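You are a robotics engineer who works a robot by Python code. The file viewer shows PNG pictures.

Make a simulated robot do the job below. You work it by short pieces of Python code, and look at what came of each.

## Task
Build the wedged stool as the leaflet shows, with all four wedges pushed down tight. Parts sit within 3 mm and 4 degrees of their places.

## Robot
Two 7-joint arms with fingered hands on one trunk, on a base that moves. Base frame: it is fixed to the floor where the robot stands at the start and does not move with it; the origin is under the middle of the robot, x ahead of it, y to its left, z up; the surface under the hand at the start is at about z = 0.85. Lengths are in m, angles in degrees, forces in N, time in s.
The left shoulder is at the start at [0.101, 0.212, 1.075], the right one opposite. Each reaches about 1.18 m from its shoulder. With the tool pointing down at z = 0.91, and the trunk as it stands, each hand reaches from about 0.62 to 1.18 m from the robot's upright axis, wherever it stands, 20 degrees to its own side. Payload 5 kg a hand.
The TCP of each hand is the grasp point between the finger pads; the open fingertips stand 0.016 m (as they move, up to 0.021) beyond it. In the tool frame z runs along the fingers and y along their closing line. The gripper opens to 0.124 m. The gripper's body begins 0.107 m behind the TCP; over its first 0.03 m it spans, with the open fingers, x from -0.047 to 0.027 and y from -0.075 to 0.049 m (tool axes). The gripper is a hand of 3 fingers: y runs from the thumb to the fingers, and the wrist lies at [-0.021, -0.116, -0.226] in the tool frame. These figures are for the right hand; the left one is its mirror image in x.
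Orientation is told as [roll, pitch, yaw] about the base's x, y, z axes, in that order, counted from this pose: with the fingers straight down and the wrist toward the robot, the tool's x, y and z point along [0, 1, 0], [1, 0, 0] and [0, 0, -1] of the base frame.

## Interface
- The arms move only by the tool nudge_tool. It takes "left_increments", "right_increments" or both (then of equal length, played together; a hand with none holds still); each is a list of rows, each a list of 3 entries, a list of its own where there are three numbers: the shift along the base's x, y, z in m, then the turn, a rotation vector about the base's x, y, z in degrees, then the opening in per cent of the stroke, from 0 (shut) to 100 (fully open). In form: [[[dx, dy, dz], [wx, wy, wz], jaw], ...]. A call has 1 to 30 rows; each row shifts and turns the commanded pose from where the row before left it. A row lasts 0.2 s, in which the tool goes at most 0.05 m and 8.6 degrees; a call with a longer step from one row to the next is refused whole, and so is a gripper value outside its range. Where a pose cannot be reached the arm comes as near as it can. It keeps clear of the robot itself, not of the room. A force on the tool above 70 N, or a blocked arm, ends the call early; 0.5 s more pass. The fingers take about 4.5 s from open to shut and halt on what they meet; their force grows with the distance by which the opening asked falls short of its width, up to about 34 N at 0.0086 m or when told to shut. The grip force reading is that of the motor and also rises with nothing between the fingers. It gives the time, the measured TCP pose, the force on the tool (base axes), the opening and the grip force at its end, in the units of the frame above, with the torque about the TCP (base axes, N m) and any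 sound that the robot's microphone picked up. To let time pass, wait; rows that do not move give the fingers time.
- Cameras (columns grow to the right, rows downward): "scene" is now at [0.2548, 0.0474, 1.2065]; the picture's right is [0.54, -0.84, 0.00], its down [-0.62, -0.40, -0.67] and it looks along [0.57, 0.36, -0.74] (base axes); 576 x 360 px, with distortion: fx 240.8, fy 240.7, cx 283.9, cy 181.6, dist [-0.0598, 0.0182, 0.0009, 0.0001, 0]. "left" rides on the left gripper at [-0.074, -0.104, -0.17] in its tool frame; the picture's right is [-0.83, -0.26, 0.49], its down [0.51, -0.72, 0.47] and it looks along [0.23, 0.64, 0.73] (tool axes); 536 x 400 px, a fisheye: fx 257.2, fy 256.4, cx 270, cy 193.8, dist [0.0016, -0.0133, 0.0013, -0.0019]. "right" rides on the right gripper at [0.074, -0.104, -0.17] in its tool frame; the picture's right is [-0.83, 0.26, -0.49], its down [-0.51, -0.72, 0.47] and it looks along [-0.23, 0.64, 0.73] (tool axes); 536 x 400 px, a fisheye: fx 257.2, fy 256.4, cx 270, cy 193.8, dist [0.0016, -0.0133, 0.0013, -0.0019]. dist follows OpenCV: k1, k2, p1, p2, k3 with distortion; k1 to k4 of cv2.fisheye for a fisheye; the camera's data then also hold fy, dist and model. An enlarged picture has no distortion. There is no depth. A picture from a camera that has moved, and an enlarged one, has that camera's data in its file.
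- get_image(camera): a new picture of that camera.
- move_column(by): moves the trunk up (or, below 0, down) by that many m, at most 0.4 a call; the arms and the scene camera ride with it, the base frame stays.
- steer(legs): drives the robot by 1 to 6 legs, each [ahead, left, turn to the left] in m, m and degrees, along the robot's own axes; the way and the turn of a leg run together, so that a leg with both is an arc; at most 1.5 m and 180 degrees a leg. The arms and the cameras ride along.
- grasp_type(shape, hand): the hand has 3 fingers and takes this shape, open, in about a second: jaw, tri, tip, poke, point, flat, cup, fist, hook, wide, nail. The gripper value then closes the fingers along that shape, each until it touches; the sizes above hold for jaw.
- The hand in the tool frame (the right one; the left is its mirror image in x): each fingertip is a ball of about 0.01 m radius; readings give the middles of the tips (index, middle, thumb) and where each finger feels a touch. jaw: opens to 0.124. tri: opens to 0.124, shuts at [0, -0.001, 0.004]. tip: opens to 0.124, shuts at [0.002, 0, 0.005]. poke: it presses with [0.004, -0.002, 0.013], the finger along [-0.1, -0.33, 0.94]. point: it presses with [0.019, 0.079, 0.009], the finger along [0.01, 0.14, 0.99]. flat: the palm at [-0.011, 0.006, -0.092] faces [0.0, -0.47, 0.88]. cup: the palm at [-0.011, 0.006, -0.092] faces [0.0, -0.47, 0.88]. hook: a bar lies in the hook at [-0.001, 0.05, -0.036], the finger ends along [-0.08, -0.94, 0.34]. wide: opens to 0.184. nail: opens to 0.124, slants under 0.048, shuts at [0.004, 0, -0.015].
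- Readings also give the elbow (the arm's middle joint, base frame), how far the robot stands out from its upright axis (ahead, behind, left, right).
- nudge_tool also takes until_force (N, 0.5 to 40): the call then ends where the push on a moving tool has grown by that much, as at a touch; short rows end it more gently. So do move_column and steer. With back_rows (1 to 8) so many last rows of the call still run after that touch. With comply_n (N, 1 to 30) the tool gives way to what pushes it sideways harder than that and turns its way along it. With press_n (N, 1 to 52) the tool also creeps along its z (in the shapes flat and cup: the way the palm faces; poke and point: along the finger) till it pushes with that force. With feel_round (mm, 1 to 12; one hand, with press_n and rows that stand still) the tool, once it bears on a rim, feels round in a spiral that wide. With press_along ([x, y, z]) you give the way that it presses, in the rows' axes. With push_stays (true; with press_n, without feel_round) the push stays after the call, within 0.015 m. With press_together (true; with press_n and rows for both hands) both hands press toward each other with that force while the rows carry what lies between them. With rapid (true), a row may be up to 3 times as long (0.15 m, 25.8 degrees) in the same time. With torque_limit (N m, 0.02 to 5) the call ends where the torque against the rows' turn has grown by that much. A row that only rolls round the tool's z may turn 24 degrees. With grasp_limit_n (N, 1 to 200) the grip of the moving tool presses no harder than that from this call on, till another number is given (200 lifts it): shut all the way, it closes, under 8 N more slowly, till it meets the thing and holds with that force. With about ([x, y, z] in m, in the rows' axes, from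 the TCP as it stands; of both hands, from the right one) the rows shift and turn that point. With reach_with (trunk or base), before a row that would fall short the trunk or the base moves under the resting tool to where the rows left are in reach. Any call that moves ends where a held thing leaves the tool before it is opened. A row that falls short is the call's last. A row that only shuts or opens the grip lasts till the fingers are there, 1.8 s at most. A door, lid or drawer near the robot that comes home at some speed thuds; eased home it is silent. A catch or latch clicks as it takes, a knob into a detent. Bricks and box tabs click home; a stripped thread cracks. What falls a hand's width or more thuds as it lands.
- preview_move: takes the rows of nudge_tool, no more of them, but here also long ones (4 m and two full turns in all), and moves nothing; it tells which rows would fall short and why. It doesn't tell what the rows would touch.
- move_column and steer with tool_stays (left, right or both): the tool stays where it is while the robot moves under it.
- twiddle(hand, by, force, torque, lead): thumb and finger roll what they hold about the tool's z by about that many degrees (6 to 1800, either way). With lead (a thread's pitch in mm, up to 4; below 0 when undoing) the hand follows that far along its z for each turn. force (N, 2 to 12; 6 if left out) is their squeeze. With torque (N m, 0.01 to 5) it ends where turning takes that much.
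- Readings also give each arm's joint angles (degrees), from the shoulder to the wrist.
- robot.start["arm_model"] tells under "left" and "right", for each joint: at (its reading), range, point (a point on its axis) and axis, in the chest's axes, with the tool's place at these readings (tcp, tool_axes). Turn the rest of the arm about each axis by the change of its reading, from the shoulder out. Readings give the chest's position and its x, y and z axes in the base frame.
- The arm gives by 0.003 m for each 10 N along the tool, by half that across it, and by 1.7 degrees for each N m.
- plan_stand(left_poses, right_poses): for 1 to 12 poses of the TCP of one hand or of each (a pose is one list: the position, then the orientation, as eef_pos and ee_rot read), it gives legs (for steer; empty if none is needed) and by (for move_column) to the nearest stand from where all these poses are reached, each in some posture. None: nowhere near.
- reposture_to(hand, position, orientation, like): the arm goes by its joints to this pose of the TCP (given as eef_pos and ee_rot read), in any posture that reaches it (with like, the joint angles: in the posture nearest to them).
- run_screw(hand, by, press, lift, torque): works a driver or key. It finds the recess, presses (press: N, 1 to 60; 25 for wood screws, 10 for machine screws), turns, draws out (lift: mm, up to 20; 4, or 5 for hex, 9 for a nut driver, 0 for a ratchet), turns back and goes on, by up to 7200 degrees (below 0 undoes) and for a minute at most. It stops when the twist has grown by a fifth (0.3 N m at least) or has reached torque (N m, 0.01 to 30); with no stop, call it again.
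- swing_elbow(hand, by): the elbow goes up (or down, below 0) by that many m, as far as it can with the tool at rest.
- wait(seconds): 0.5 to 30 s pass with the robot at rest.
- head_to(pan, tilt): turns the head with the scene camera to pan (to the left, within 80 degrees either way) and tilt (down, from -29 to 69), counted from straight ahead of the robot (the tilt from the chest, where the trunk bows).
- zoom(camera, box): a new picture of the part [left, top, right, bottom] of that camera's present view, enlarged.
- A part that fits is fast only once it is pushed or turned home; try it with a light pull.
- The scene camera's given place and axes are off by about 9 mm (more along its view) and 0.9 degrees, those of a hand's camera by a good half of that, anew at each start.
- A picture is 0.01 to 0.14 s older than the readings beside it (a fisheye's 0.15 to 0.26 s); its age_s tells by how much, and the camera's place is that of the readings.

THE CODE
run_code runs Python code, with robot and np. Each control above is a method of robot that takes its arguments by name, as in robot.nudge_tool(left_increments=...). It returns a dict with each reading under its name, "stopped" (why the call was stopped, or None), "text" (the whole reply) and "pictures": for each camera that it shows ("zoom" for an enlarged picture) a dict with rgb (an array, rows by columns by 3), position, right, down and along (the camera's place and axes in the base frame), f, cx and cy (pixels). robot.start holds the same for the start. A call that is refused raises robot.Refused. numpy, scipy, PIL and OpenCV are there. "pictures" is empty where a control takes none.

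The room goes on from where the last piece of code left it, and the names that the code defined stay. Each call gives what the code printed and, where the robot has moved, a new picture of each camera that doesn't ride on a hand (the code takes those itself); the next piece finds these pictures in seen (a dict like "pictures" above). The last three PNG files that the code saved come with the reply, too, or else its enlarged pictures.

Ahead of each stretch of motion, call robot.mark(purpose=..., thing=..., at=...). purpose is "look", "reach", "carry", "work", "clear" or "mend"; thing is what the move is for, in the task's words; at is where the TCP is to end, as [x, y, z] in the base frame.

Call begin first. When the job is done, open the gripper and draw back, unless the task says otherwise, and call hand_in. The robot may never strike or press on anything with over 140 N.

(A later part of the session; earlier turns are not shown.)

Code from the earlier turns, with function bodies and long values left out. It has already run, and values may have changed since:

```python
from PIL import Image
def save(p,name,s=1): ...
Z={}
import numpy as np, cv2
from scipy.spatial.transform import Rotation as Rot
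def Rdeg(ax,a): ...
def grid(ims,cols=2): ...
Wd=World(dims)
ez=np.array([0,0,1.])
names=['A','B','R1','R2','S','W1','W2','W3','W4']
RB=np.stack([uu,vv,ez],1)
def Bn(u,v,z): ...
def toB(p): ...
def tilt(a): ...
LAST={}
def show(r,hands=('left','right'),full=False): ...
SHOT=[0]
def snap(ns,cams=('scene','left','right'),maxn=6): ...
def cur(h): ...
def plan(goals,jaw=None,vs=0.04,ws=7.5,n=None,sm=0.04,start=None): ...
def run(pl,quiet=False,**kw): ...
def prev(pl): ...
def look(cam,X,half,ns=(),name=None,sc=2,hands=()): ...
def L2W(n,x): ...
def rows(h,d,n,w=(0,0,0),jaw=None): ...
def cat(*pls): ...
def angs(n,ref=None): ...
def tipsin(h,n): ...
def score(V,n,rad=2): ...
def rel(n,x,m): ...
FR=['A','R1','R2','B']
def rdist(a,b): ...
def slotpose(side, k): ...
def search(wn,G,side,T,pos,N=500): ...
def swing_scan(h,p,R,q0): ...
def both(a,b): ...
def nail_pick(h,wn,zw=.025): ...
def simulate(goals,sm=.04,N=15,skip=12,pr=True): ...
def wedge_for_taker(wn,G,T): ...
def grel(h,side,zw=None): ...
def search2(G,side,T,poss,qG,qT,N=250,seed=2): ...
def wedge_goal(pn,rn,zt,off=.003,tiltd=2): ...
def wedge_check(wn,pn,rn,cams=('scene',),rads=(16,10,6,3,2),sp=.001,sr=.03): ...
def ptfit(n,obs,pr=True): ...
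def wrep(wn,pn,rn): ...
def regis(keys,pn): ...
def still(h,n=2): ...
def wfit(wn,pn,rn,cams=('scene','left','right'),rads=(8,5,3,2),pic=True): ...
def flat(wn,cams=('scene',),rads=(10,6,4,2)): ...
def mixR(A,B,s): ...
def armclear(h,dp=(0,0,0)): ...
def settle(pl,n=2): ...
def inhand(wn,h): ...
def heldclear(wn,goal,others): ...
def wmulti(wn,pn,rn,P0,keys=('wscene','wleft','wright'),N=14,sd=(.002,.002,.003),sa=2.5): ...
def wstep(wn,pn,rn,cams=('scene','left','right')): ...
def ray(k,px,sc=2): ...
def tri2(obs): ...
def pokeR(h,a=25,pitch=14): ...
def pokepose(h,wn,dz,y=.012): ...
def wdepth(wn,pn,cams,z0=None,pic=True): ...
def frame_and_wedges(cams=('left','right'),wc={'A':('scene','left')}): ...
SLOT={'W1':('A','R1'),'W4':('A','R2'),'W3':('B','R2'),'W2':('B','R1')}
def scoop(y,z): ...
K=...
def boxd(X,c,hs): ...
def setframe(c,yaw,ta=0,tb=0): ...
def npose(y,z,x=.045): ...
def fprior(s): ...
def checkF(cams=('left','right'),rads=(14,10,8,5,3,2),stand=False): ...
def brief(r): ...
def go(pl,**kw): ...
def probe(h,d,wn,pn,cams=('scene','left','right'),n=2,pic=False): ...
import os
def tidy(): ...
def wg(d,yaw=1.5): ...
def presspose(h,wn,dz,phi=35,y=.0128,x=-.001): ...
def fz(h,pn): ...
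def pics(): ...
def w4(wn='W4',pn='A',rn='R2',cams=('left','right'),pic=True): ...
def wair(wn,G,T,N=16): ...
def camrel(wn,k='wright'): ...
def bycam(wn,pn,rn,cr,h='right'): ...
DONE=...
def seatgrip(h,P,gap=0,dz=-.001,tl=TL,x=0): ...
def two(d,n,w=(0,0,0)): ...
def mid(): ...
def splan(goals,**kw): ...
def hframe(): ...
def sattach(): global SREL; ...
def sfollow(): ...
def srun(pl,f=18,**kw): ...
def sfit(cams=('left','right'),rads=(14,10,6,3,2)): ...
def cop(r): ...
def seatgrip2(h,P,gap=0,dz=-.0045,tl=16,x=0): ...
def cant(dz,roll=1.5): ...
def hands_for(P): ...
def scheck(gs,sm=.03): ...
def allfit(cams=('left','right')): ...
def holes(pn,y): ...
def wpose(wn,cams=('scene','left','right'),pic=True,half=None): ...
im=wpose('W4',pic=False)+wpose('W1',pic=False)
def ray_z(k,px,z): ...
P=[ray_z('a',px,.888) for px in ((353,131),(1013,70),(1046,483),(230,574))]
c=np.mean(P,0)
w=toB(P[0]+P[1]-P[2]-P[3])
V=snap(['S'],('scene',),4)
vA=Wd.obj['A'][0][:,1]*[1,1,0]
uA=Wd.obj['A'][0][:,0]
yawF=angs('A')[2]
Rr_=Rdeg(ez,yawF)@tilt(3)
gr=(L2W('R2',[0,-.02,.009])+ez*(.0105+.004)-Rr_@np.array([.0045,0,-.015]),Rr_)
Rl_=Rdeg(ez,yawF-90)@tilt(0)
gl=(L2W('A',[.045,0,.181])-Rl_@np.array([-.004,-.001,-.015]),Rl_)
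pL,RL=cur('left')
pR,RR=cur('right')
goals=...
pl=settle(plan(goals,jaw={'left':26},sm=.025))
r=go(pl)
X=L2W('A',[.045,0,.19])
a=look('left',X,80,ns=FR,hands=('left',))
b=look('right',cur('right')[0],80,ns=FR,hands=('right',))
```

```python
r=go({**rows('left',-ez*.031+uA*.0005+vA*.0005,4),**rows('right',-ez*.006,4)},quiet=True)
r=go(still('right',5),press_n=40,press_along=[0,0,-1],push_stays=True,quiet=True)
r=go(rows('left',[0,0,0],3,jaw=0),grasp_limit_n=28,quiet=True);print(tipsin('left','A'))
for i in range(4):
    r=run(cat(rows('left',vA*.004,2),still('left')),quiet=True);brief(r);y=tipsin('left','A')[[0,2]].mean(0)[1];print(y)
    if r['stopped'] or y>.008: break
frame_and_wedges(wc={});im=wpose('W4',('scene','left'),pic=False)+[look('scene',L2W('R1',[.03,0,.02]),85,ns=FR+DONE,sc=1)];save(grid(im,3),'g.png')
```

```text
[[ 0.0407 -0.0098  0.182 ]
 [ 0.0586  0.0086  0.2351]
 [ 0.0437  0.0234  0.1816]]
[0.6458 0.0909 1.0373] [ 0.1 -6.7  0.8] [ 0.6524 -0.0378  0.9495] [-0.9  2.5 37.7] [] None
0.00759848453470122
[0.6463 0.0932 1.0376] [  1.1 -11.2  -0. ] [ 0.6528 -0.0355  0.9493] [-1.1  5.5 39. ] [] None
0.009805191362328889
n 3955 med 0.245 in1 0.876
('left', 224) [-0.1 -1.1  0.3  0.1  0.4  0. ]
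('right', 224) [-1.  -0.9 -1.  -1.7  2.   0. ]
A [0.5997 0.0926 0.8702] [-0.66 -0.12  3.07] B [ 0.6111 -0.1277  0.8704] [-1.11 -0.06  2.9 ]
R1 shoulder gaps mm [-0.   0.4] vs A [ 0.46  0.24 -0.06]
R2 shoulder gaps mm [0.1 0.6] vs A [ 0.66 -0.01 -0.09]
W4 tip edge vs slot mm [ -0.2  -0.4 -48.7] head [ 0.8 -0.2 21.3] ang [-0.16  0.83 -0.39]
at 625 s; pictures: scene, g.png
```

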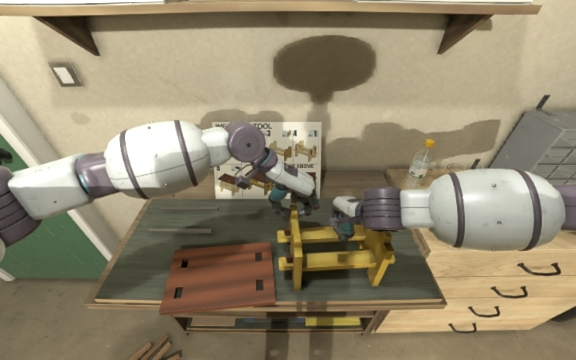

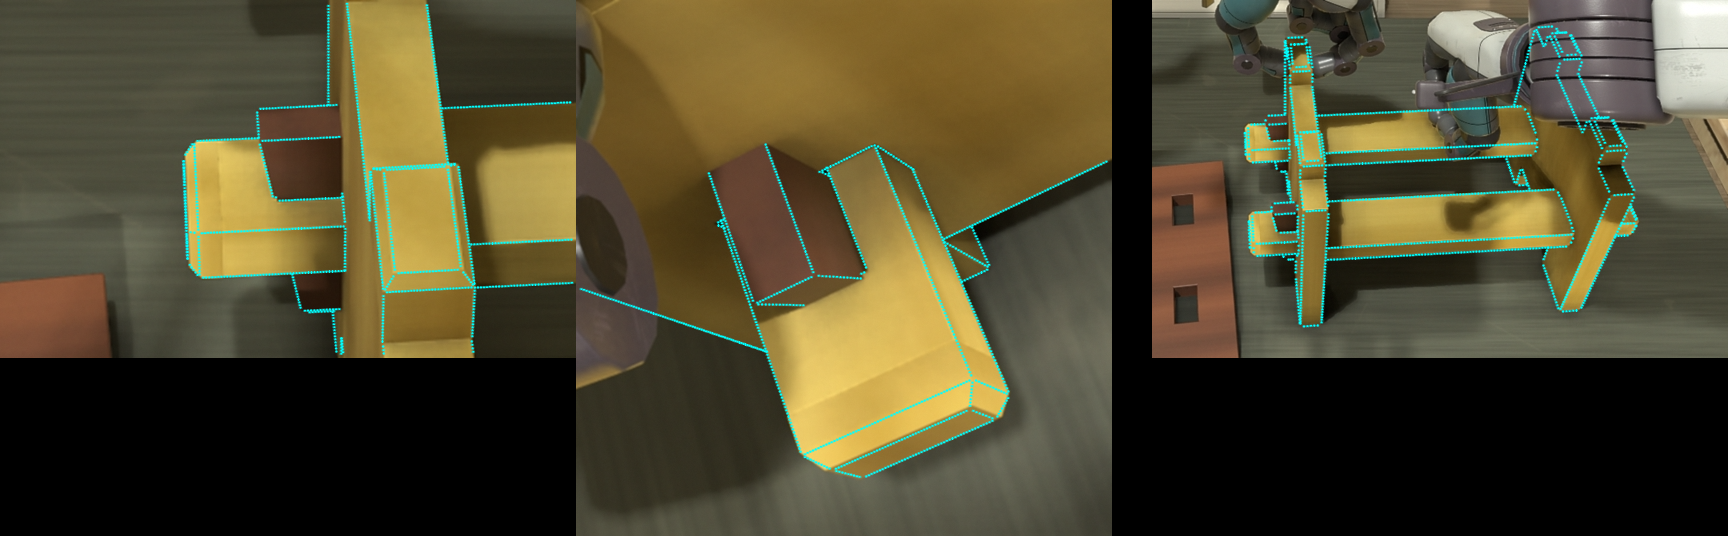

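```python
y0=tipsin('left','A')[[0,2]].mean(0)[1]
for d in (.012,.003,.003):
    r=run(cat(rows('left',-vA*d,3 if d>.005 else 1),still('left')),quiet=True);brief(r);y=tipsin('left','A')[[0,2]].mean(0)[1]-y0;print(y)
    if r['stopped'] or y<-.006: break
frame_and_wedges(wc={});im=wpose('W4',('scene','left'),pic=False)+wpose('W1',('scene','left'),pic=False);save(grid(im,4),'g.png')
```

```text
[0.6471 0.0884 1.0378] [-1.   6.8  0. ] [ 0.6524 -0.038   0.9494] [-1.4 -3.7 38.4] [] None
-0.004434989172535984
[0.6471 0.0876 1.0376] [-1.6 12.8  2. ] [ 0.6523 -0.0381  0.9494] [-1.6 -5.8 37.9] [] None
-0.0053070825488375495
[0.6463 0.0852 1.038 ] [-2.5 19.1  2.9] [ 0.6525 -0.0384  0.9494] [-1.4 -7.4 37.9] [] None
-0.0059410149120802825
n 4019 med 0.258 in1 0.875
('left', 226) [-0.3 -0.1 -0.6 -1.5  0.6  0.5]
('right', 226) [ 0.   0.1 -0.5  0.3  0.8  0.1]
A [0.6001 0.0922 0.8702] [ 0.64 -0.07  2.91] B [ 0.6112 -0.1281  0.87  ] [0.15 0.01 2.88]
R1 shoulder gaps mm [0.1 0.4] vs A [-0.57  0.16  0.02]
R2 shoulder gaps mm [-0.   0.5] vs A [-0.53  0.05  0.04]
W4 tip edge vs slot mm [ -0.2  -0.6 -48.7] head [ 1.  -0.1 21.3] ang [-0.4   1.03 -0.04]
W1 tip edge vs slot mm [  1.4  -0.1 -44.3] head [-0.5 -0.1 25.7] ang [ 0.02 -1.52  0.2 ]
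at 627 s; pictures: scene
```

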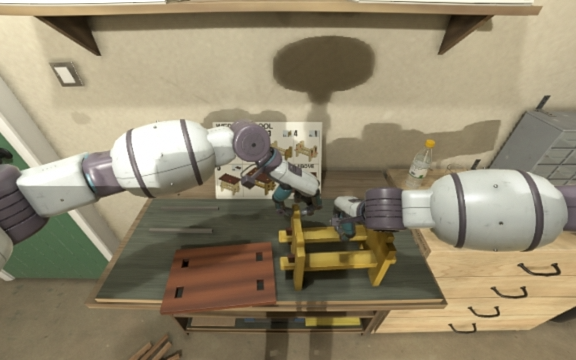

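```python
y0=tipsin('left','A')[[0,2]].mean(0)[1]
for d in (.003,.003,.003):
    r=run(cat(rows('left',-vA*d-ez*.001,1),still('left')),quiet=True);brief(r);y=tipsin('left','A')[[0,2]].mean(0)[1]-y0;print(y)
    if r['stopped'] or y<-.004 or abs(np.array(r['left_mean force'])@vA)>29: break
frame_and_wedges(wc={});im=wpose('W4',('scene','left'),pic=False)+[look('scene',L2W('R1',[.03,0,.02]),85,ns=FR+DONE,sc=1)];save(grid(im,3),'g.png')
```

```text
[0.6483 0.0854 1.0382] [-2.  23.7  3.3] [ 0.6526 -0.0386  0.9494] [-0.7 -8.5 37.7] [] None
0.0001380741320871296
[0.6489 0.0837 1.0373] [-1.  31.   8.2] [ 0.6531 -0.0386  0.948 ] [ -1.  -11.1  38.3] [] None
-0.0009767502203254725
n 4115 med 0.283 in1 0.882
('left', 229) [-0.5 -1.2  0.2 -2.9  1.1  3.9]
('right', 229) [-0.6 -0.  -0.3 -0.5  0.8 -1.2]
A [0.6002 0.0918 0.8702] [ 0.62 -0.09  2.88] B [ 0.6112 -0.1283  0.8701] [ 0.2 -0.   2.9]
R1 shoulder gaps mm [0.  0.4] vs A [-0.54  0.15  0.01]
R2 shoulder gaps mm [0.  0.4] vs A [-0.51  0.06  0.01]
W4 tip edge vs slot mm [ -0.7  -0.6 -48.6] head [ 1.1 -0.1 21.4] ang [-0.38  1.46  0.13]
at 629 s; pictures: scene, g.png
```

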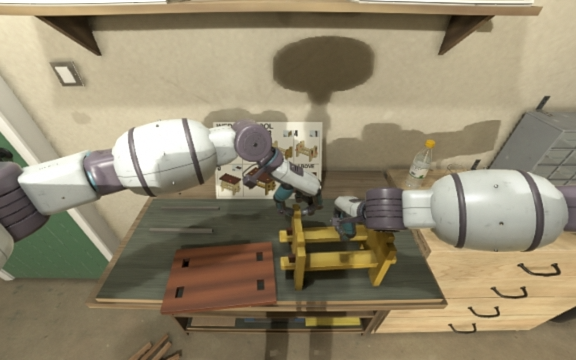

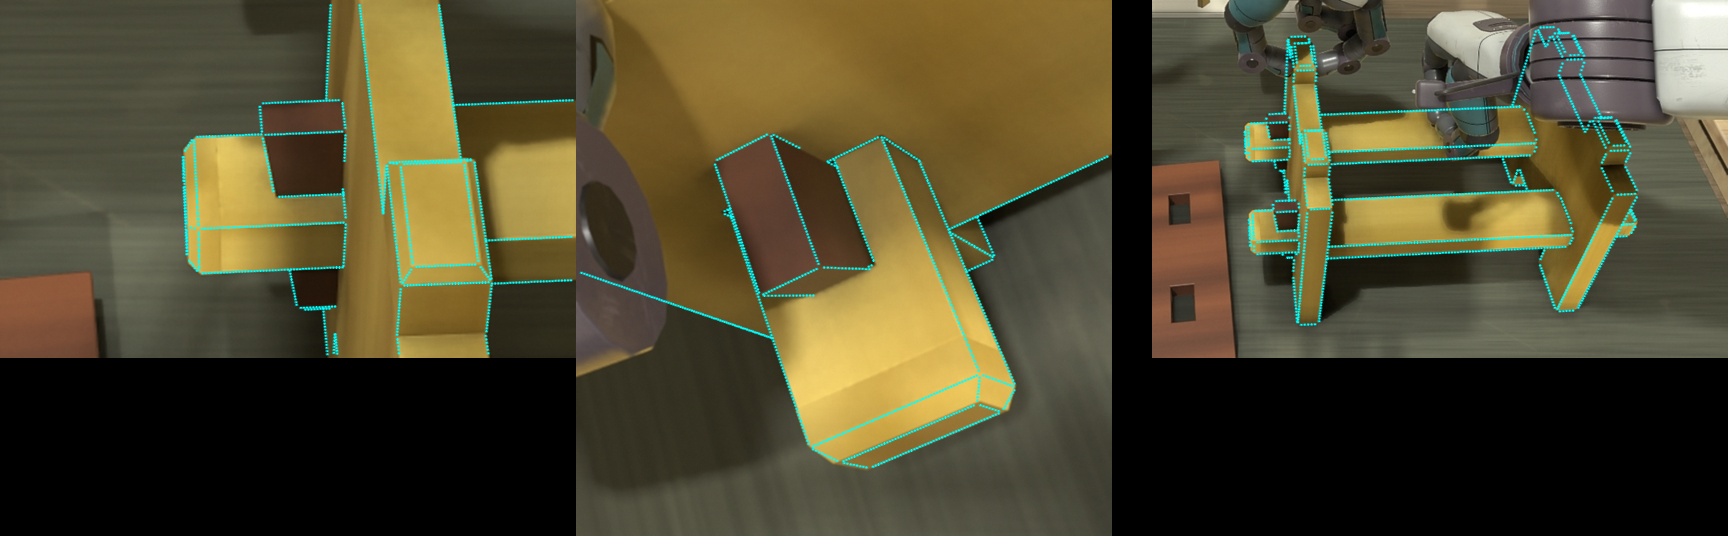

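```python
r=run(cat(rows('left',vA*.0165+ez*.003,3),still('left')),quiet=True);brief(r)
frame_and_wedges(wc={})
fs=sorted(os.listdir('pics'));print(len(fs),fs[:3],fs[-3:])
im=Image.open('pics/'+fs[-1]);print(im.info)
save(look('scene',L2W('R1',[.03,0,.02]),85,ns=FR+DONE,sc=1),'g.png')
```

```text
[0.6475 0.0872 1.0376] [ 1.3 -3.9 -2.6] [ 0.6531 -0.0383  0.948 ] [-1.3  0.4 38.6] [] None
n 4079 med 0.251 in1 0.884
('left', 231) [-1.  -0.2 -0.4 -2.2 -0.1  1.6]
('right', 231) [-0.1  0.6  0.1 -0.5  0.4  0.7]
A [0.6003 0.0921 0.8702] [ 0.59 -0.08  2.93] B [ 0.6113 -0.1282  0.8701] [0.02 0.   2.93]
R1 shoulder gaps mm [0.1 0.3] vs A [-0.55  0.13 -0.03]
R2 shoulder gaps mm [0.  0.4] vs A [-0.54  0.01 -0.05]
6384 ['000_left.json', '000_left.png', '000_right.json'] ['998_zoom.png', '999_right.json', '999_right.png']
{}
at 630 s; pictures: scene, g.png
```

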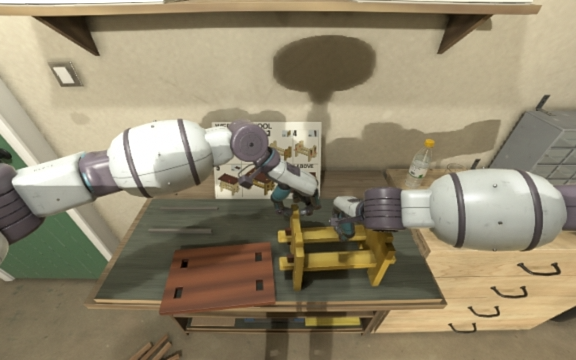

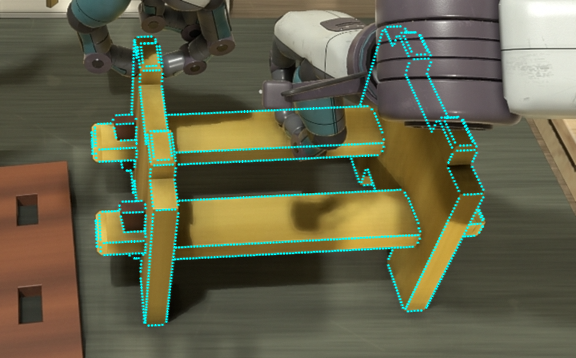

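```python
r=run(cat(rows('left',vA*.014,3),still('left')),quiet=True);brief(r)
frame_and_wedges(wc={});im=wpose('W4',('scene','left'),pic=False)
r=run(cat(rows('left',-vA*.018,4),still('left')),quiet=True);brief(r)
frame_and_wedges(wc={});im+=wpose('W4',('scene','left'),pic=False);save(grid(im,4),'g.png')
```

```text
[0.6453 0.0939 1.0402] [  1.6 -22.9  -0.4] [ 0.6538 -0.038   0.9501] [ 0.1  5.7 38.2] [] None
n 4027 med 0.265 in1 0.865
('left', 232) [ 0.  -1.4 -0.3  0.1 -0.1  3. ]
('right', 232) [-0.2 -0.4 -0.3 -0.   0.4  0.1]
A [0.5999 0.093  0.8702] [ 0.58 -0.08  2.96] B [ 0.6113 -0.1281  0.8701] [-0.48 -0.01  3.  ]
R1 shoulder gaps mm [0.  0.5] vs A [-0.55  0.24  0.02]
R2 shoulder gaps mm [-0.1  0.6] vs A [-0.54  0.01  0.03]
W4 tip edge vs slot mm [ -0.2  -0.5 -48.7] head [ 1.  -0.4 21.3] ang [-0.11  0.98 -0.27]
[0.648  0.0889 1.04  ] [-3.2  9.   3.2] [ 0.6533 -0.0384  0.9483] [ 0.2 -4.4 37.8] [] None
n 4074 med 0.266 in1 0.871
('left', 234) [ 0.5  0.1 -1.  -0.   2.2  2.2]
('right', 234) [-0.  -0.4 -0.5 -0.2 -1.6 -0.8]
A [0.6002 0.0924 0.8702] [ 0.62 -0.08  2.93] B [ 0.6113 -0.128   0.87  ] [-0.04 -0.01  2.98]
R1 shoulder gaps mm [0.1 0.4] vs A [-0.55  0.14  0.01]
R2 shoulder gaps mm [0.  0.4] vs A [-0.51  0.03  0.01]
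W4 tip edge vs slot mm [ -0.2  -0.6 -48.7] head [ 1.1 -0.1 21.2] ang [-0.37  1.04 -0.4 ]
at 632 s; pictures: scene
```

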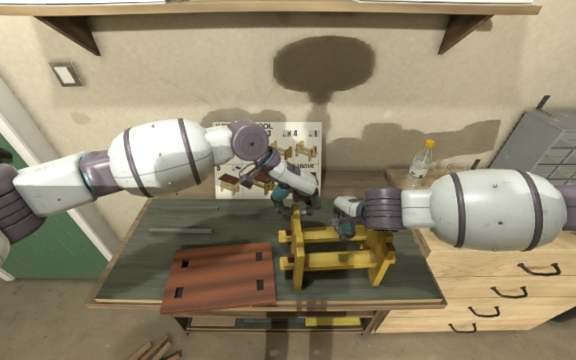

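```python
for n in ('S','A','R1'):
    E=Wd.model(n)[0].reshape(-1,3);print(n,[np.unique(np.round(abs(E[:,k]),4)).tolist() for k in range(3)])
print(rel('B',[0,0,.18],'R2')-rel('A',[0,0,.18],'R2'))
SHOT[0]+=1
a=look('scene',L2W('S',[-.045,-.11,.009]),12,ns=['S']);b=look('scene',L2W('A',[-.045,0,.19]),16,ns=['A']);c=look('left',L2W('S',[.045,-.11,.009]),20,ns=[])
save(a,'a.png');save(b,'b.png');save(c,'c.png',.7)
```

```text
S [[0.0295, 0.0605, 0.095], [0.1002, 0.1198, 0.15], [0.0085]]
A [[0.0299, 0.0304, 0.0324, 0.0401, 0.0576, 0.0596, 0.0601, 0.085], [0.0065, 0.0089, 0.009], [0.0, 0.03, 0.0694, 0.0887, 0.17, 0.1874, 0.1899]]
R1 [[0.0055, 0.0112, 0.014, 0.0209], [0.1007, 0.1161, 0.135, 0.1544, 0.1572], [0.0061, 0.0087, 0.0089]]
[ 0.0001 -0.2187  0.0002]
at 632 s; pictures: a.png, b.png, c.png
```

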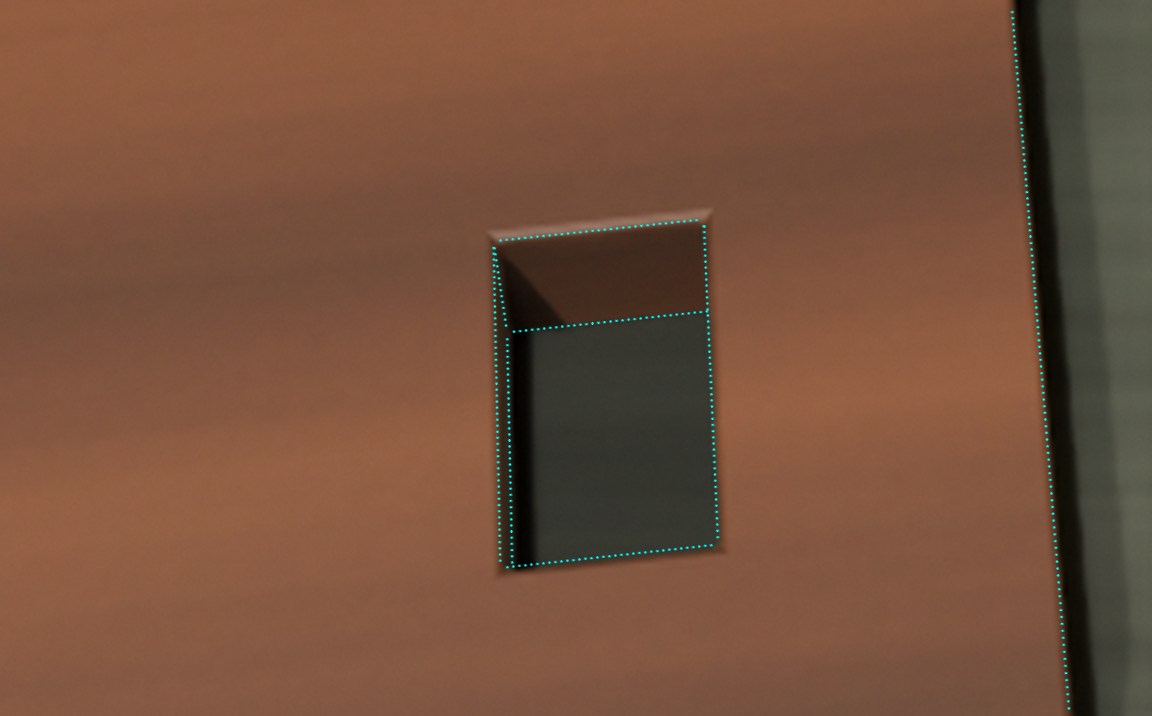

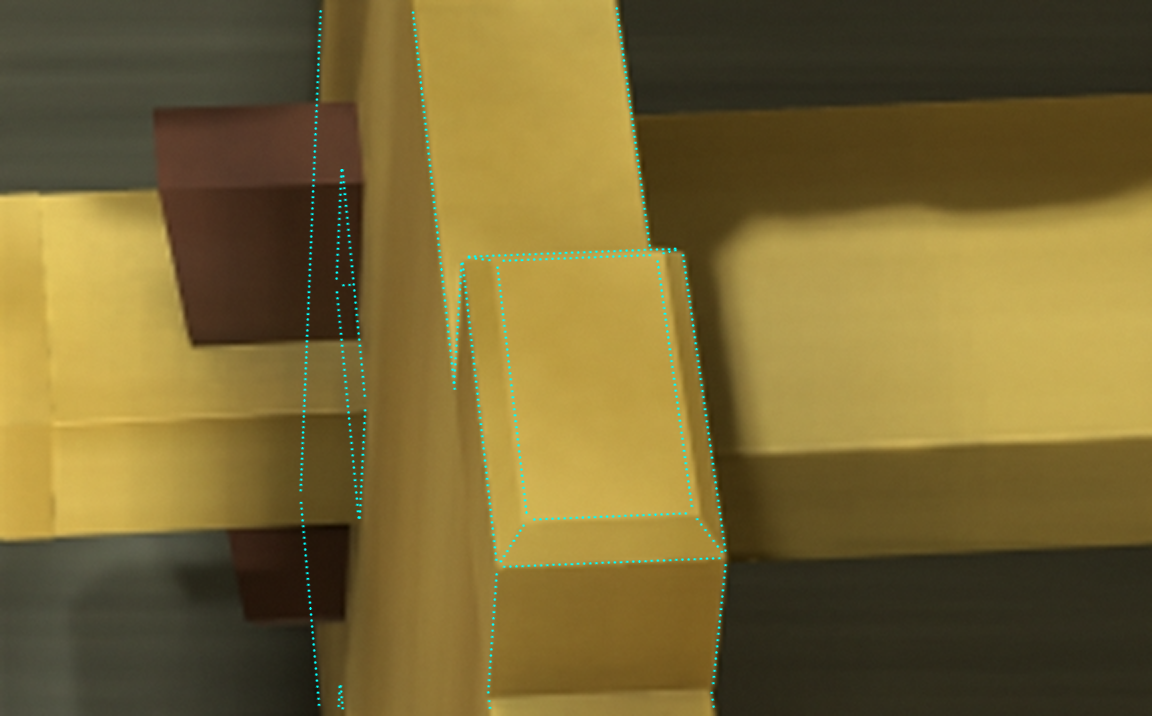

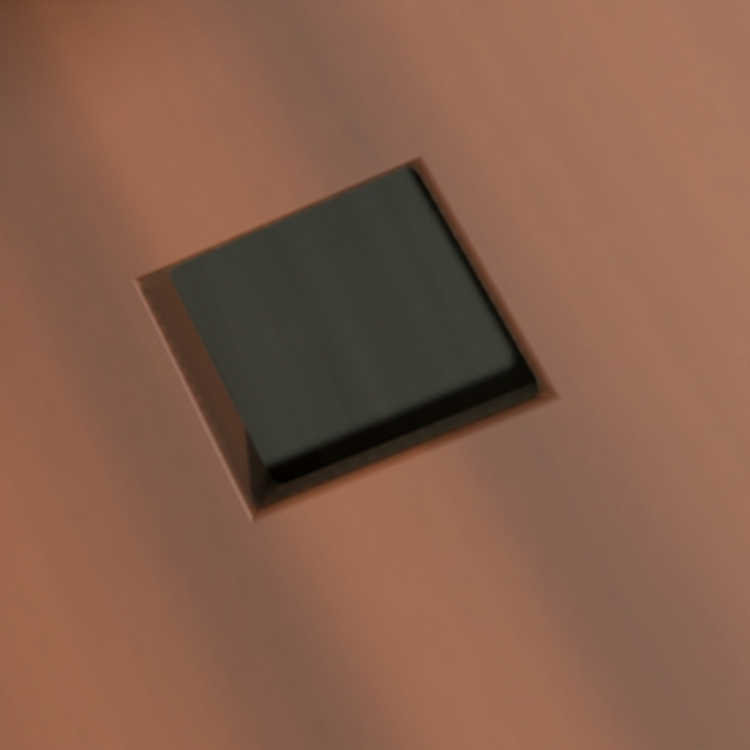

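```python
r=run(rows('left',vA*.0045,1),quiet=True)
r=run(rows('left',[0,0,0],1,jaw=24),quiet=True);print(r['stopped'],r['left_finger_gap'])
if r['left_finger_gap']<.022: r=run(rows('left',[0,0,0],1,jaw=24),quiet=True)
c=tipsin('left','A')[[0,2]].mean(0);print(c)
r=run(cat(rows('left',vA*(-.002-c[1])+ez*(.181-c[2]),1),rows('left',[0,0,0],4,jaw=0)),grasp_limit_n=28,quiet=True);brief(r);print(tipsin('left','A')[[0,2]].mean(0))
f=np.array(r['left_contact_force'])@vA
r=run(cat(rows('left',vA*float(np.clip((6+f)*.00055,-.004,.006)),2),still('left')),quiet=True);brief(r)
frame_and_wedges(wc={});im=wpose('W4',('scene','left'))
```

```text
None 0.0319
[ 0.0459 -0.0037  0.1807]
[0.65   0.0916 1.0357] [-0.1 -0.4  0.4] [ 0.6533 -0.0383  0.9483] [-0.6 -1.2 38.2] [] None
[0.046  0.0008 0.1807]
[0.6509 0.0924 1.0363] [ 2.1 -5.5 -0. ] [ 0.6533 -0.0382  0.9483] [-1.6  0.5 38.8] [] None
n 4093 med 0.252 in1 0.894
('left', 237) [-0.6 -0.2 -0.9 -1.6 -0.1  2.3]
('right', 237) [ 0.   0.3 -0.4 -0.5  0.2 -0.8]
A [0.6001 0.0926 0.8702] [ 0.61 -0.07  2.97] B [ 0.6113 -0.128   0.8701] [-0.13 -0.01  2.99]
R1 shoulder gaps mm [0.1 0.4] vs A [-0.59  0.17 -0.02]
R2 shoulder gaps mm [-0.   0.4] vs A [-0.57 -0.04 -0.05]
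W4 tip edge vs slot mm [ -0.3  -0.5 -48.8] head [ 0.9 -0.4 21.2] ang [-0.09  1.   -0.5 ]
at 639 s; pictures: scene, g.png
```

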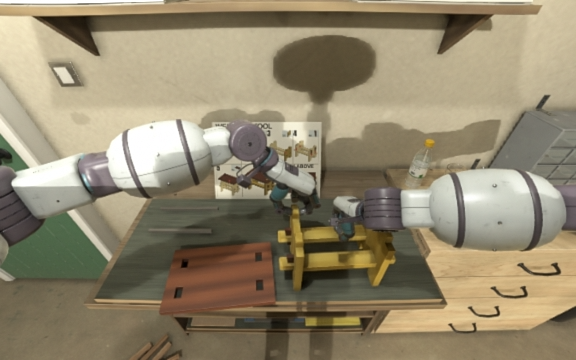

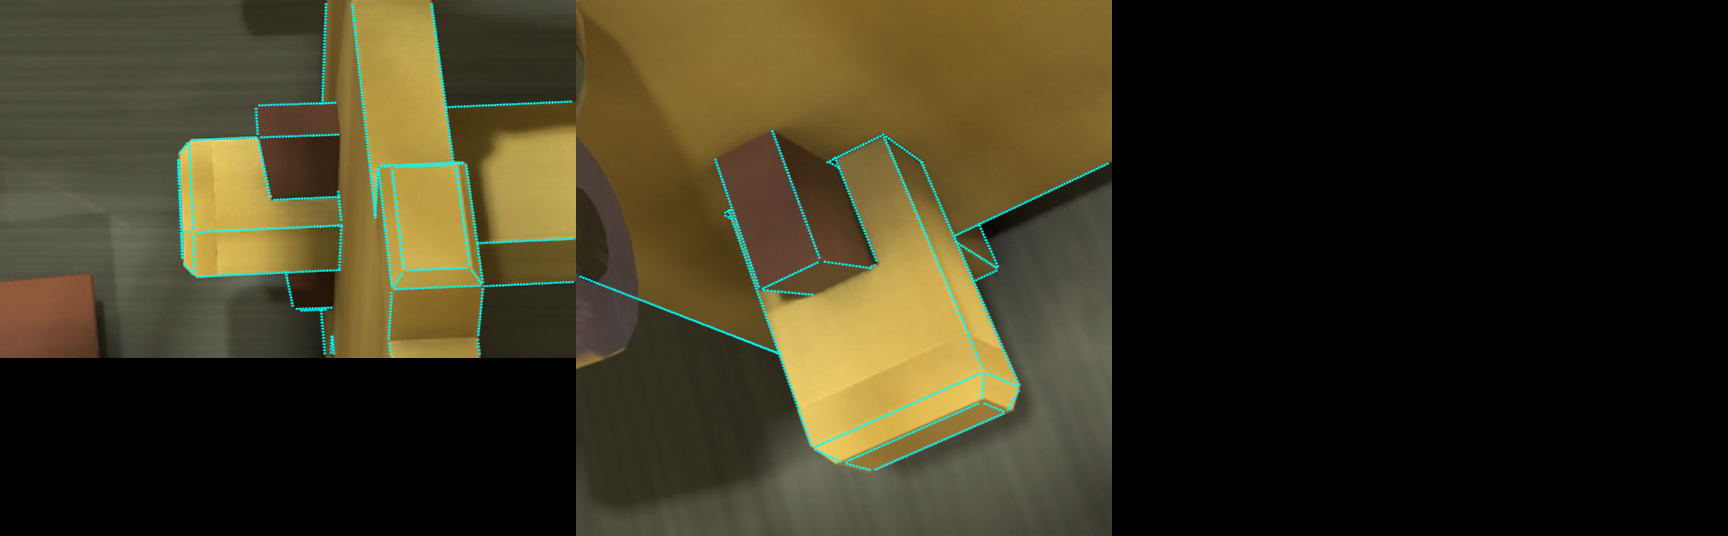

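```python
def npress(h,wn,dz,a=27,y=.0145,x=0):
    s=1 if h=='left' else -1;R=Rdeg(ez,angs('A')[2]-2*s)@tilt(-a*s);c=np.array([-.004*s,.001,-.016])
    return L2W(wn,[x,y,.07])+ez*(.0097+dz)-R@c,R
pR,RR=cur('right');g=npress('right','W3',.006)
goals={'right':[(pR+ez*.155,RR),(g[0]+ez*.125-vA*.02,g[1]),(g[0]+ez*.04-vA*.012,g[1])]}
simulate(goals,N=40,sm=.02);pl=settle(plan(goals,sm=.02,vs=.03));prev(pl)
RB_,tB=Wd.obj['B']
for k in K: print(k,np.round(RB_.T@(g[0]+g[1]@(K[k]*[-1,1,1]+[0,0,-.012])-tB)-[0,.009,0],3))
```

```text
L err 0.000 fingers 0.001 arm 0.054 table 0.244 leaflet 0.292 | R err 0.000 fingers 0.008 arm 0.027 table 0.156 leaflet 0.228 | hands 0.051 {'left': [86, 38, -83, 105, 93, -56, -26], 'right': [100, 76, -108, 117, 71, -29, 53]}
17 rows: every row is in reach
right fingertips at the last pose, as now bent (base frame): [[0.679, -0.014, 1.024], [0.684, -0.057, 1.063], [0.668, -0.024, 1.023]]
tM [-0.     0.03   0.184]
tI [-0.013  0.016  0.146]
iD [-0.073  0.008  0.139]
iP [-0.082  0.018  0.168]
mD [-0.05   0.037  0.156]
at 639 s; pictures: scene
```

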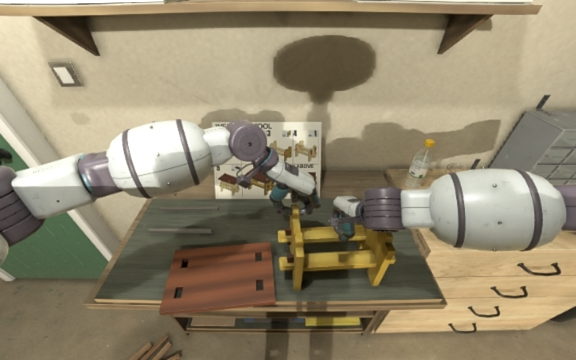

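```python
goals={'right':[(p_+ez*.017,R_) for p_,R_ in goals['right']]}
pl=plan(goals,sm=.02,vs=.03);n=len(pl['right_increments'])
pl.update(cat(rows('left',-vA*.003,2),still('left',6),rows('left',-vA*.0018,3),still('left',n-11)));pl=settle(pl)
robot.mark(purpose='reach',thing='wedge',at=g[0].tolist())
r=go(pl);print(r['left_mean force'])
frame_and_wedges(wc={});im=wpose('W3',('right',),pic=False)+wpose('W2',('right',),pic=False);print(tipsin('right','W3'))
def span(): print('tenon spacing mm',[round(np.linalg.norm(L2W('A',[x,0,.18])-L2W('B',[-x,0,.18]))*1000,1) for x in (-.045,.045)])
span();save(grid(im+[look('right',L2W('W3',[0,.01,.08]),80,ns=FR+DONE,hands=('right',),sc=1)],3),'g.png')
```

```text
right uvz [ 0.6553 -0.1584  1.023 ] rot [26.4, 1.0, 17.6] F [0.  0.  0.7] M [ 0.03  0.03 -0.02] gap 0.0003 gf 2.6 q [100.0, 75.8, -107.5, 117.2, 72.2, -30.5, 52.4] elb [ 0.22 -0.55  1.35]
left uvz [0.6522 0.0898 1.0365] rot [0.3, -0.3, -74.7] F [0.1 2.4 3.6] M [-0.13  0.03 -0.02] gap 0.0096 gf 28.0 q [86.8, 38.0, -83.7, 105.0, 93.2, -55.6, -25.4] elb [0.46 0.6  1.27]
   | left_mean force: [-0.65, 2.55, 2.74]
   | left_touch: [[-0.0002, 0.0068, -0.0093], -, [-0.0006, -0.0112, -0.0132]]
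   | right_mean force: [0.32, -0.1, 0.16]
   | left joints allow a turn about the tool's z of: [160.0, -170.0]
   | right joints allow a turn about the tool's z of: [140.0, -10.0]
[-0.65, 2.55, 2.74]
n 5007 med 0.234 in1 0.89
('left', 239) [ 0.1 -0.6  0.3 -3.6 -1.9  3.1]
('right', 239) [ 0.7 -1.8 -0.8 -1.2  0.7 -0.7]
A [0.6026 0.0918 0.8702] [ 0.6  -0.11  2.22] B [ 0.6112 -0.1286  0.8697] [-0.01 -0.09  2.28]
R1 shoulder gaps mm [0.  0.4] vs A [-0.47  0.12  0.04]
R2 shoulder gaps mm [0.  0.3] vs A [-0.51 -0.12 -0.02]
W3 tip edge vs slot mm [ -1.1  -0.4 -43.8] head [ 0.9  0.1 26.2] ang [-0.47  1.61 -0.06]
W2 tip edge vs slot mm [  0.1  -0.1 -45.1] head [-0.3 -0.1 24.9] ang [ 0.01 -0.36 -0.02]
[[-0.0089  0.022   0.1251]
 [-0.0004  0.0625  0.1616]
 [ 0.0074  0.0295  0.1255]]
tenon spacing mm [np.float64(218.7), np.float64(218.7)]
at 642 s; pictures: scene, g.png
```

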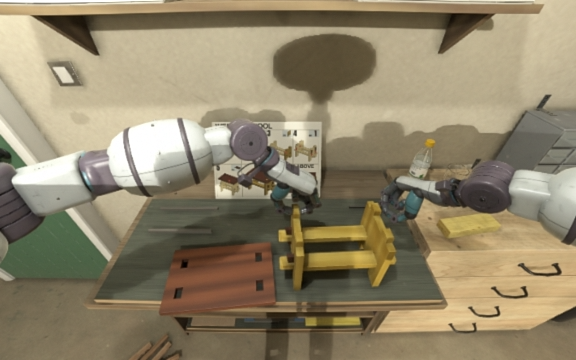

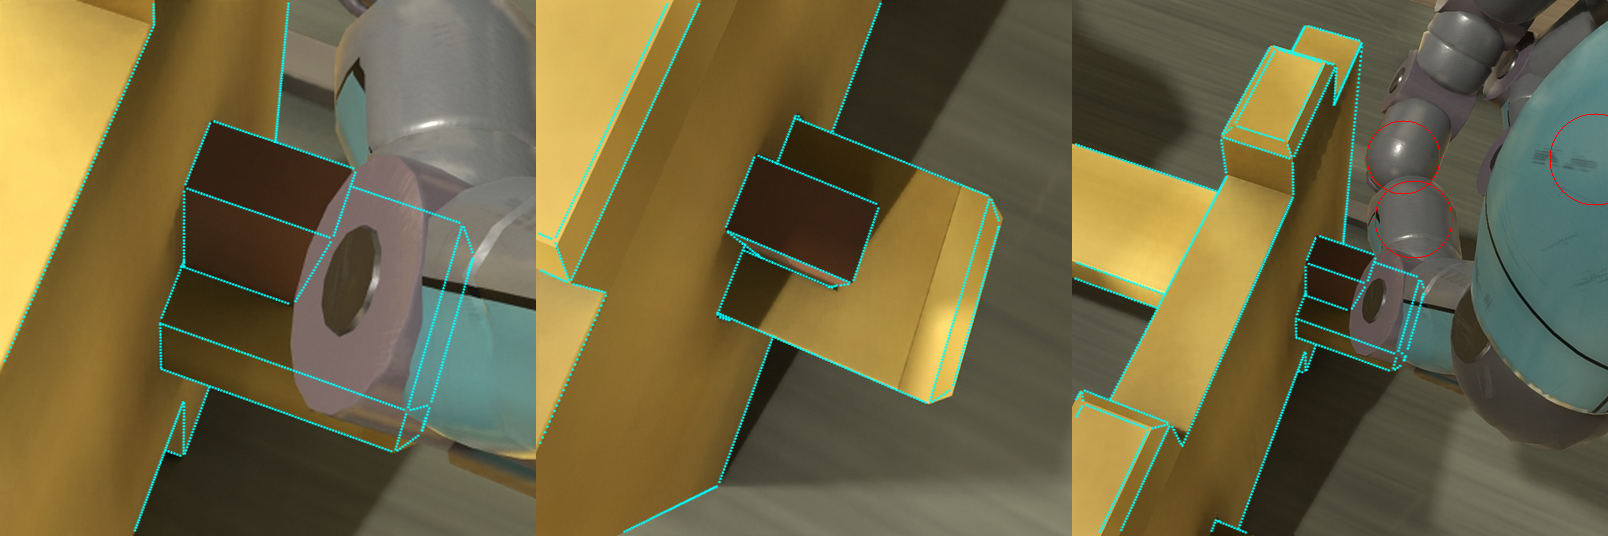

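```python
vA=Wd.obj['A'][0][:,1]*[1,1,0];uA=Wd.obj['A'][0][:,0]
g=npress('right','W3',.002,y=.0165)
pl=plan({'right':[g]},vs=.012);n=len(pl['right_increments']);pl.update(rows('left',-vA*.0018,n))
r=go(settle(pl));print(r['left_mean force'])
def fw():
    old={w:(Wd.obj[SLOT[w][0]][0].T@Wd.obj[w][0],rel(w,[0,0,0],SLOT[w][0])) for w in DONE};checkF()
    for w,(R,t) in old.items(): Wd.obj[w]=(Wd.obj[SLOT[w][0]][0]@R,L2W(SLOT[w][0],t))
    span()
fw();print(tipsin('right','W3'))
look('right',L2W('W3',[0,.01,.08]),60,ns=FR+DONE,hands=('right',),name='g');
```

```text
right uvz [ 0.6545 -0.1479  0.9785] rot [26.7, -0.1, 16.7] F [ 0.1 -0.4  0.3] M [ 0.05 -0.02  0.  ] gap 0.0003 gf 3.3 q [94.4, 74.1, -107.3, 116.3, 61.9, -26.3, 60.5] elb [ 0.23 -0.54  1.33]
left uvz [0.6527 0.0893 1.037 ] rot [0.3, -0.4, -74.6] F [0.9 4.5 5.1] M [-0.14  0.01  0.02] gap 0.0096 gf 27.8 q [86.8, 37.8, -83.7, 104.8, 93.1, -55.6, -25.3] elb [0.46 0.6  1.27]
   | left_mean force: [-0.74, 3.95, 4.58]
   | left_touch: [[-0.0011, 0.0057, -0.0092], -, [-0.0012, -0.0117, -0.0122]]
   | right_mean force: [-0.3, -0.11, 0.01]
   | left joints allow a turn about the tool's z of: [160.0, -170.0]
   | right joints allow a turn about the tool's z of: [140.0, -10.0]
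[-0.74, 3.95, 4.58]
n 4767 med 0.235 in1 0.886
('left', 242) [-0.5 -0.1 -0.6 -2.6  0.   2.4]
('right', 242) [ 0.8 -0.8  0.1  0.8  0.  -1.9]
A [0.6029 0.0907 0.8702] [ 0.6  -0.08  2.09] B [ 0.6111 -0.1297  0.8698] [ 0.03 -0.07  2.14]
R1 shoulder gaps mm [0.1 0.4] vs A [-0.47  0.13  0.06]
R2 shoulder gaps mm [-0.   0.4] vs A [-0.45 -0.1  -0.01]
tenon spacing mm [np.float64(218.8), np.float64(218.7)]
[[-0.0071  0.0107  0.0807]
 [ 0.0027  0.0513  0.1167]
 [ 0.0091  0.0159  0.0807]]
at 647 s; pictures: scene, g.png
```

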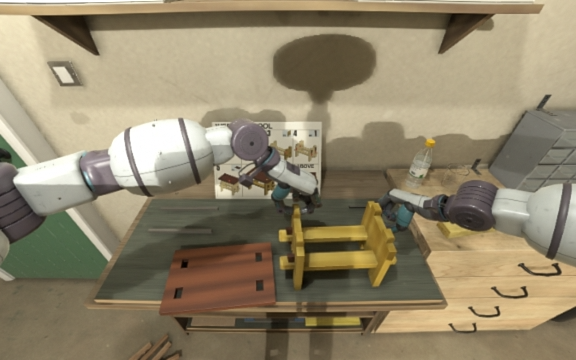

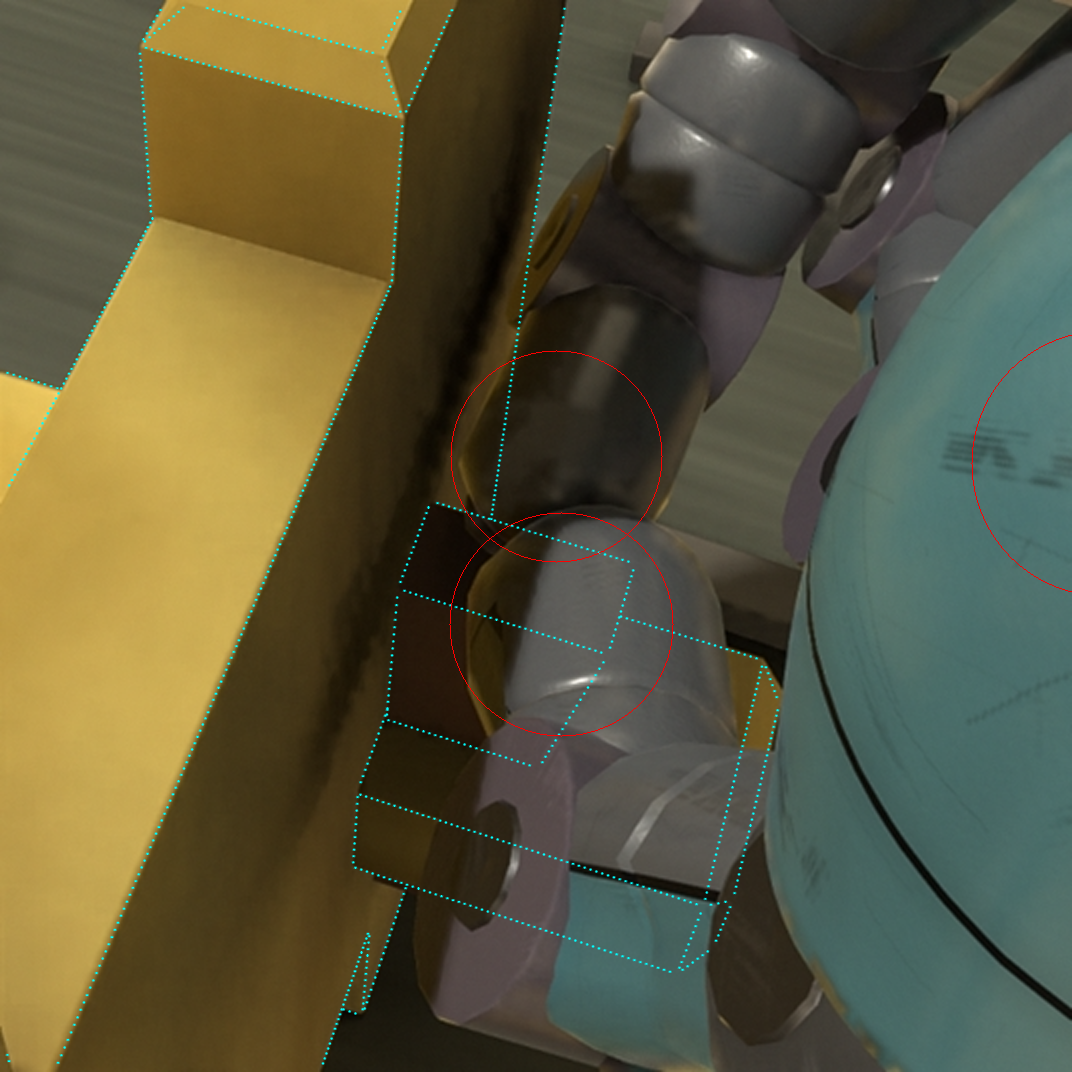

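```python
import inspect
ims=[]
for c in ('scene','left','right'):
    p=robot.get_image(camera=c)['pictures'][c]
    save(cv2.resize(p['rgb'],None,fx=2,fy=2,interpolation=cv2.INTER_CUBIC),c+'.png')
show(LAST,full=True)
```

```text
left uvz [0.6527 0.0893 1.037 ] rot [0.3, -0.4, -74.6] F [0.9 4.5 5.1] M [-0.14  0.01  0.02] gap 0.0096 gf 27.8 q [86.8, 37.8, -83.7, 104.8, 93.1, -55.6, -25.3] elb [0.46 0.6  1.27]
right uvz [ 0.6545 -0.1479  0.9785] rot [26.7, -0.1, 16.7] F [ 0.1 -0.4  0.3] M [ 0.05 -0.02  0.  ] gap 0.0003 gf 3.3 q [94.4, 74.1, -107.3, 116.3, 61.9, -26.3, 60.5] elb [ 0.23 -0.54  1.33]
   | time_s: 644.3
   | left_eef_pos: [0.6185, 0.2268, 1.037]
   | left_ee_rot: [0.3, -0.4, -74.6]
   | left_contact_force: [-0.1, 4.6, 5.1]
   | left_mean force: [-0.74, 3.95, 4.58]
   | left_moment: [-0.14, -0.02, 0.02]
   | left_finger_gap: 0.0096
   | left_gripper_force: 27.8
   | left_shape: nail
   | left_fingertips: [[-0.0058, 0.0134, -0.0148], [0.0128, -0.003, -0.07], [-0.003, -0.0186, -0.0162]]
   | left_touch: [[-0.0011, 0.0057, -0.0092], -, [-0.0012, -0.0117, -0.0122]]
   | left_joint angles: [86.8, 37.8, -83.7, 104.8, 93.1, -55.6, -25.3]
   | left_elbow: [0.3192, 0.6805, 1.2671]
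   | right_eef_pos: [0.671, -0.0045, 0.9785]
   | right_ee_rot: [26.7, -0.1, 16.7]
   | right_contact_force: [0.2, -0.4, 0.3]
   | right_mean force: [-0.3, -0.11, 0.01]
   | right_moment: [0.05, -0.01, 0.0]
   | right_finger_gap: 0.0003
   | right_gripper_force: 3.3
   | right_shape: nail
   | right_fingertips: [[0.0069, 0.0076, -0.0148], [-0.0133, -0.0048, -0.0646], [0.0027, -0.0088, -0.0164]]
   | right_joint angles: [94.4, 74.1, -107.3, 116.3, 61.9, -26.3, 60.5]
   | right_elbow: [0.3403, -0.4818, 1.332]
   | left joints allow a turn about the tool's z of: [160.0, -170.0]
   | right joints allow a turn about the tool's z of: [140.0, -10.0]
   | trunk travel left (down, up): [-0.545, 0.019]
   | robot x, y, heading: [0.027, 0.1296, 12.4]
   | stands out: [0.679, 0.26, 0.557, 0.747]
   | chest position: [0.022, 0.1282, 1.3669]
   | chest axes: [[0.9583, 0.2095, -0.1944], [-0.2137, 0.9769, -0.0005], [0.1898, 0.042, 0.9809]]
   | head pan, tilt: [0.1, 40.0]
at 647 s; pictures: scene.png, left.png, right.png
```

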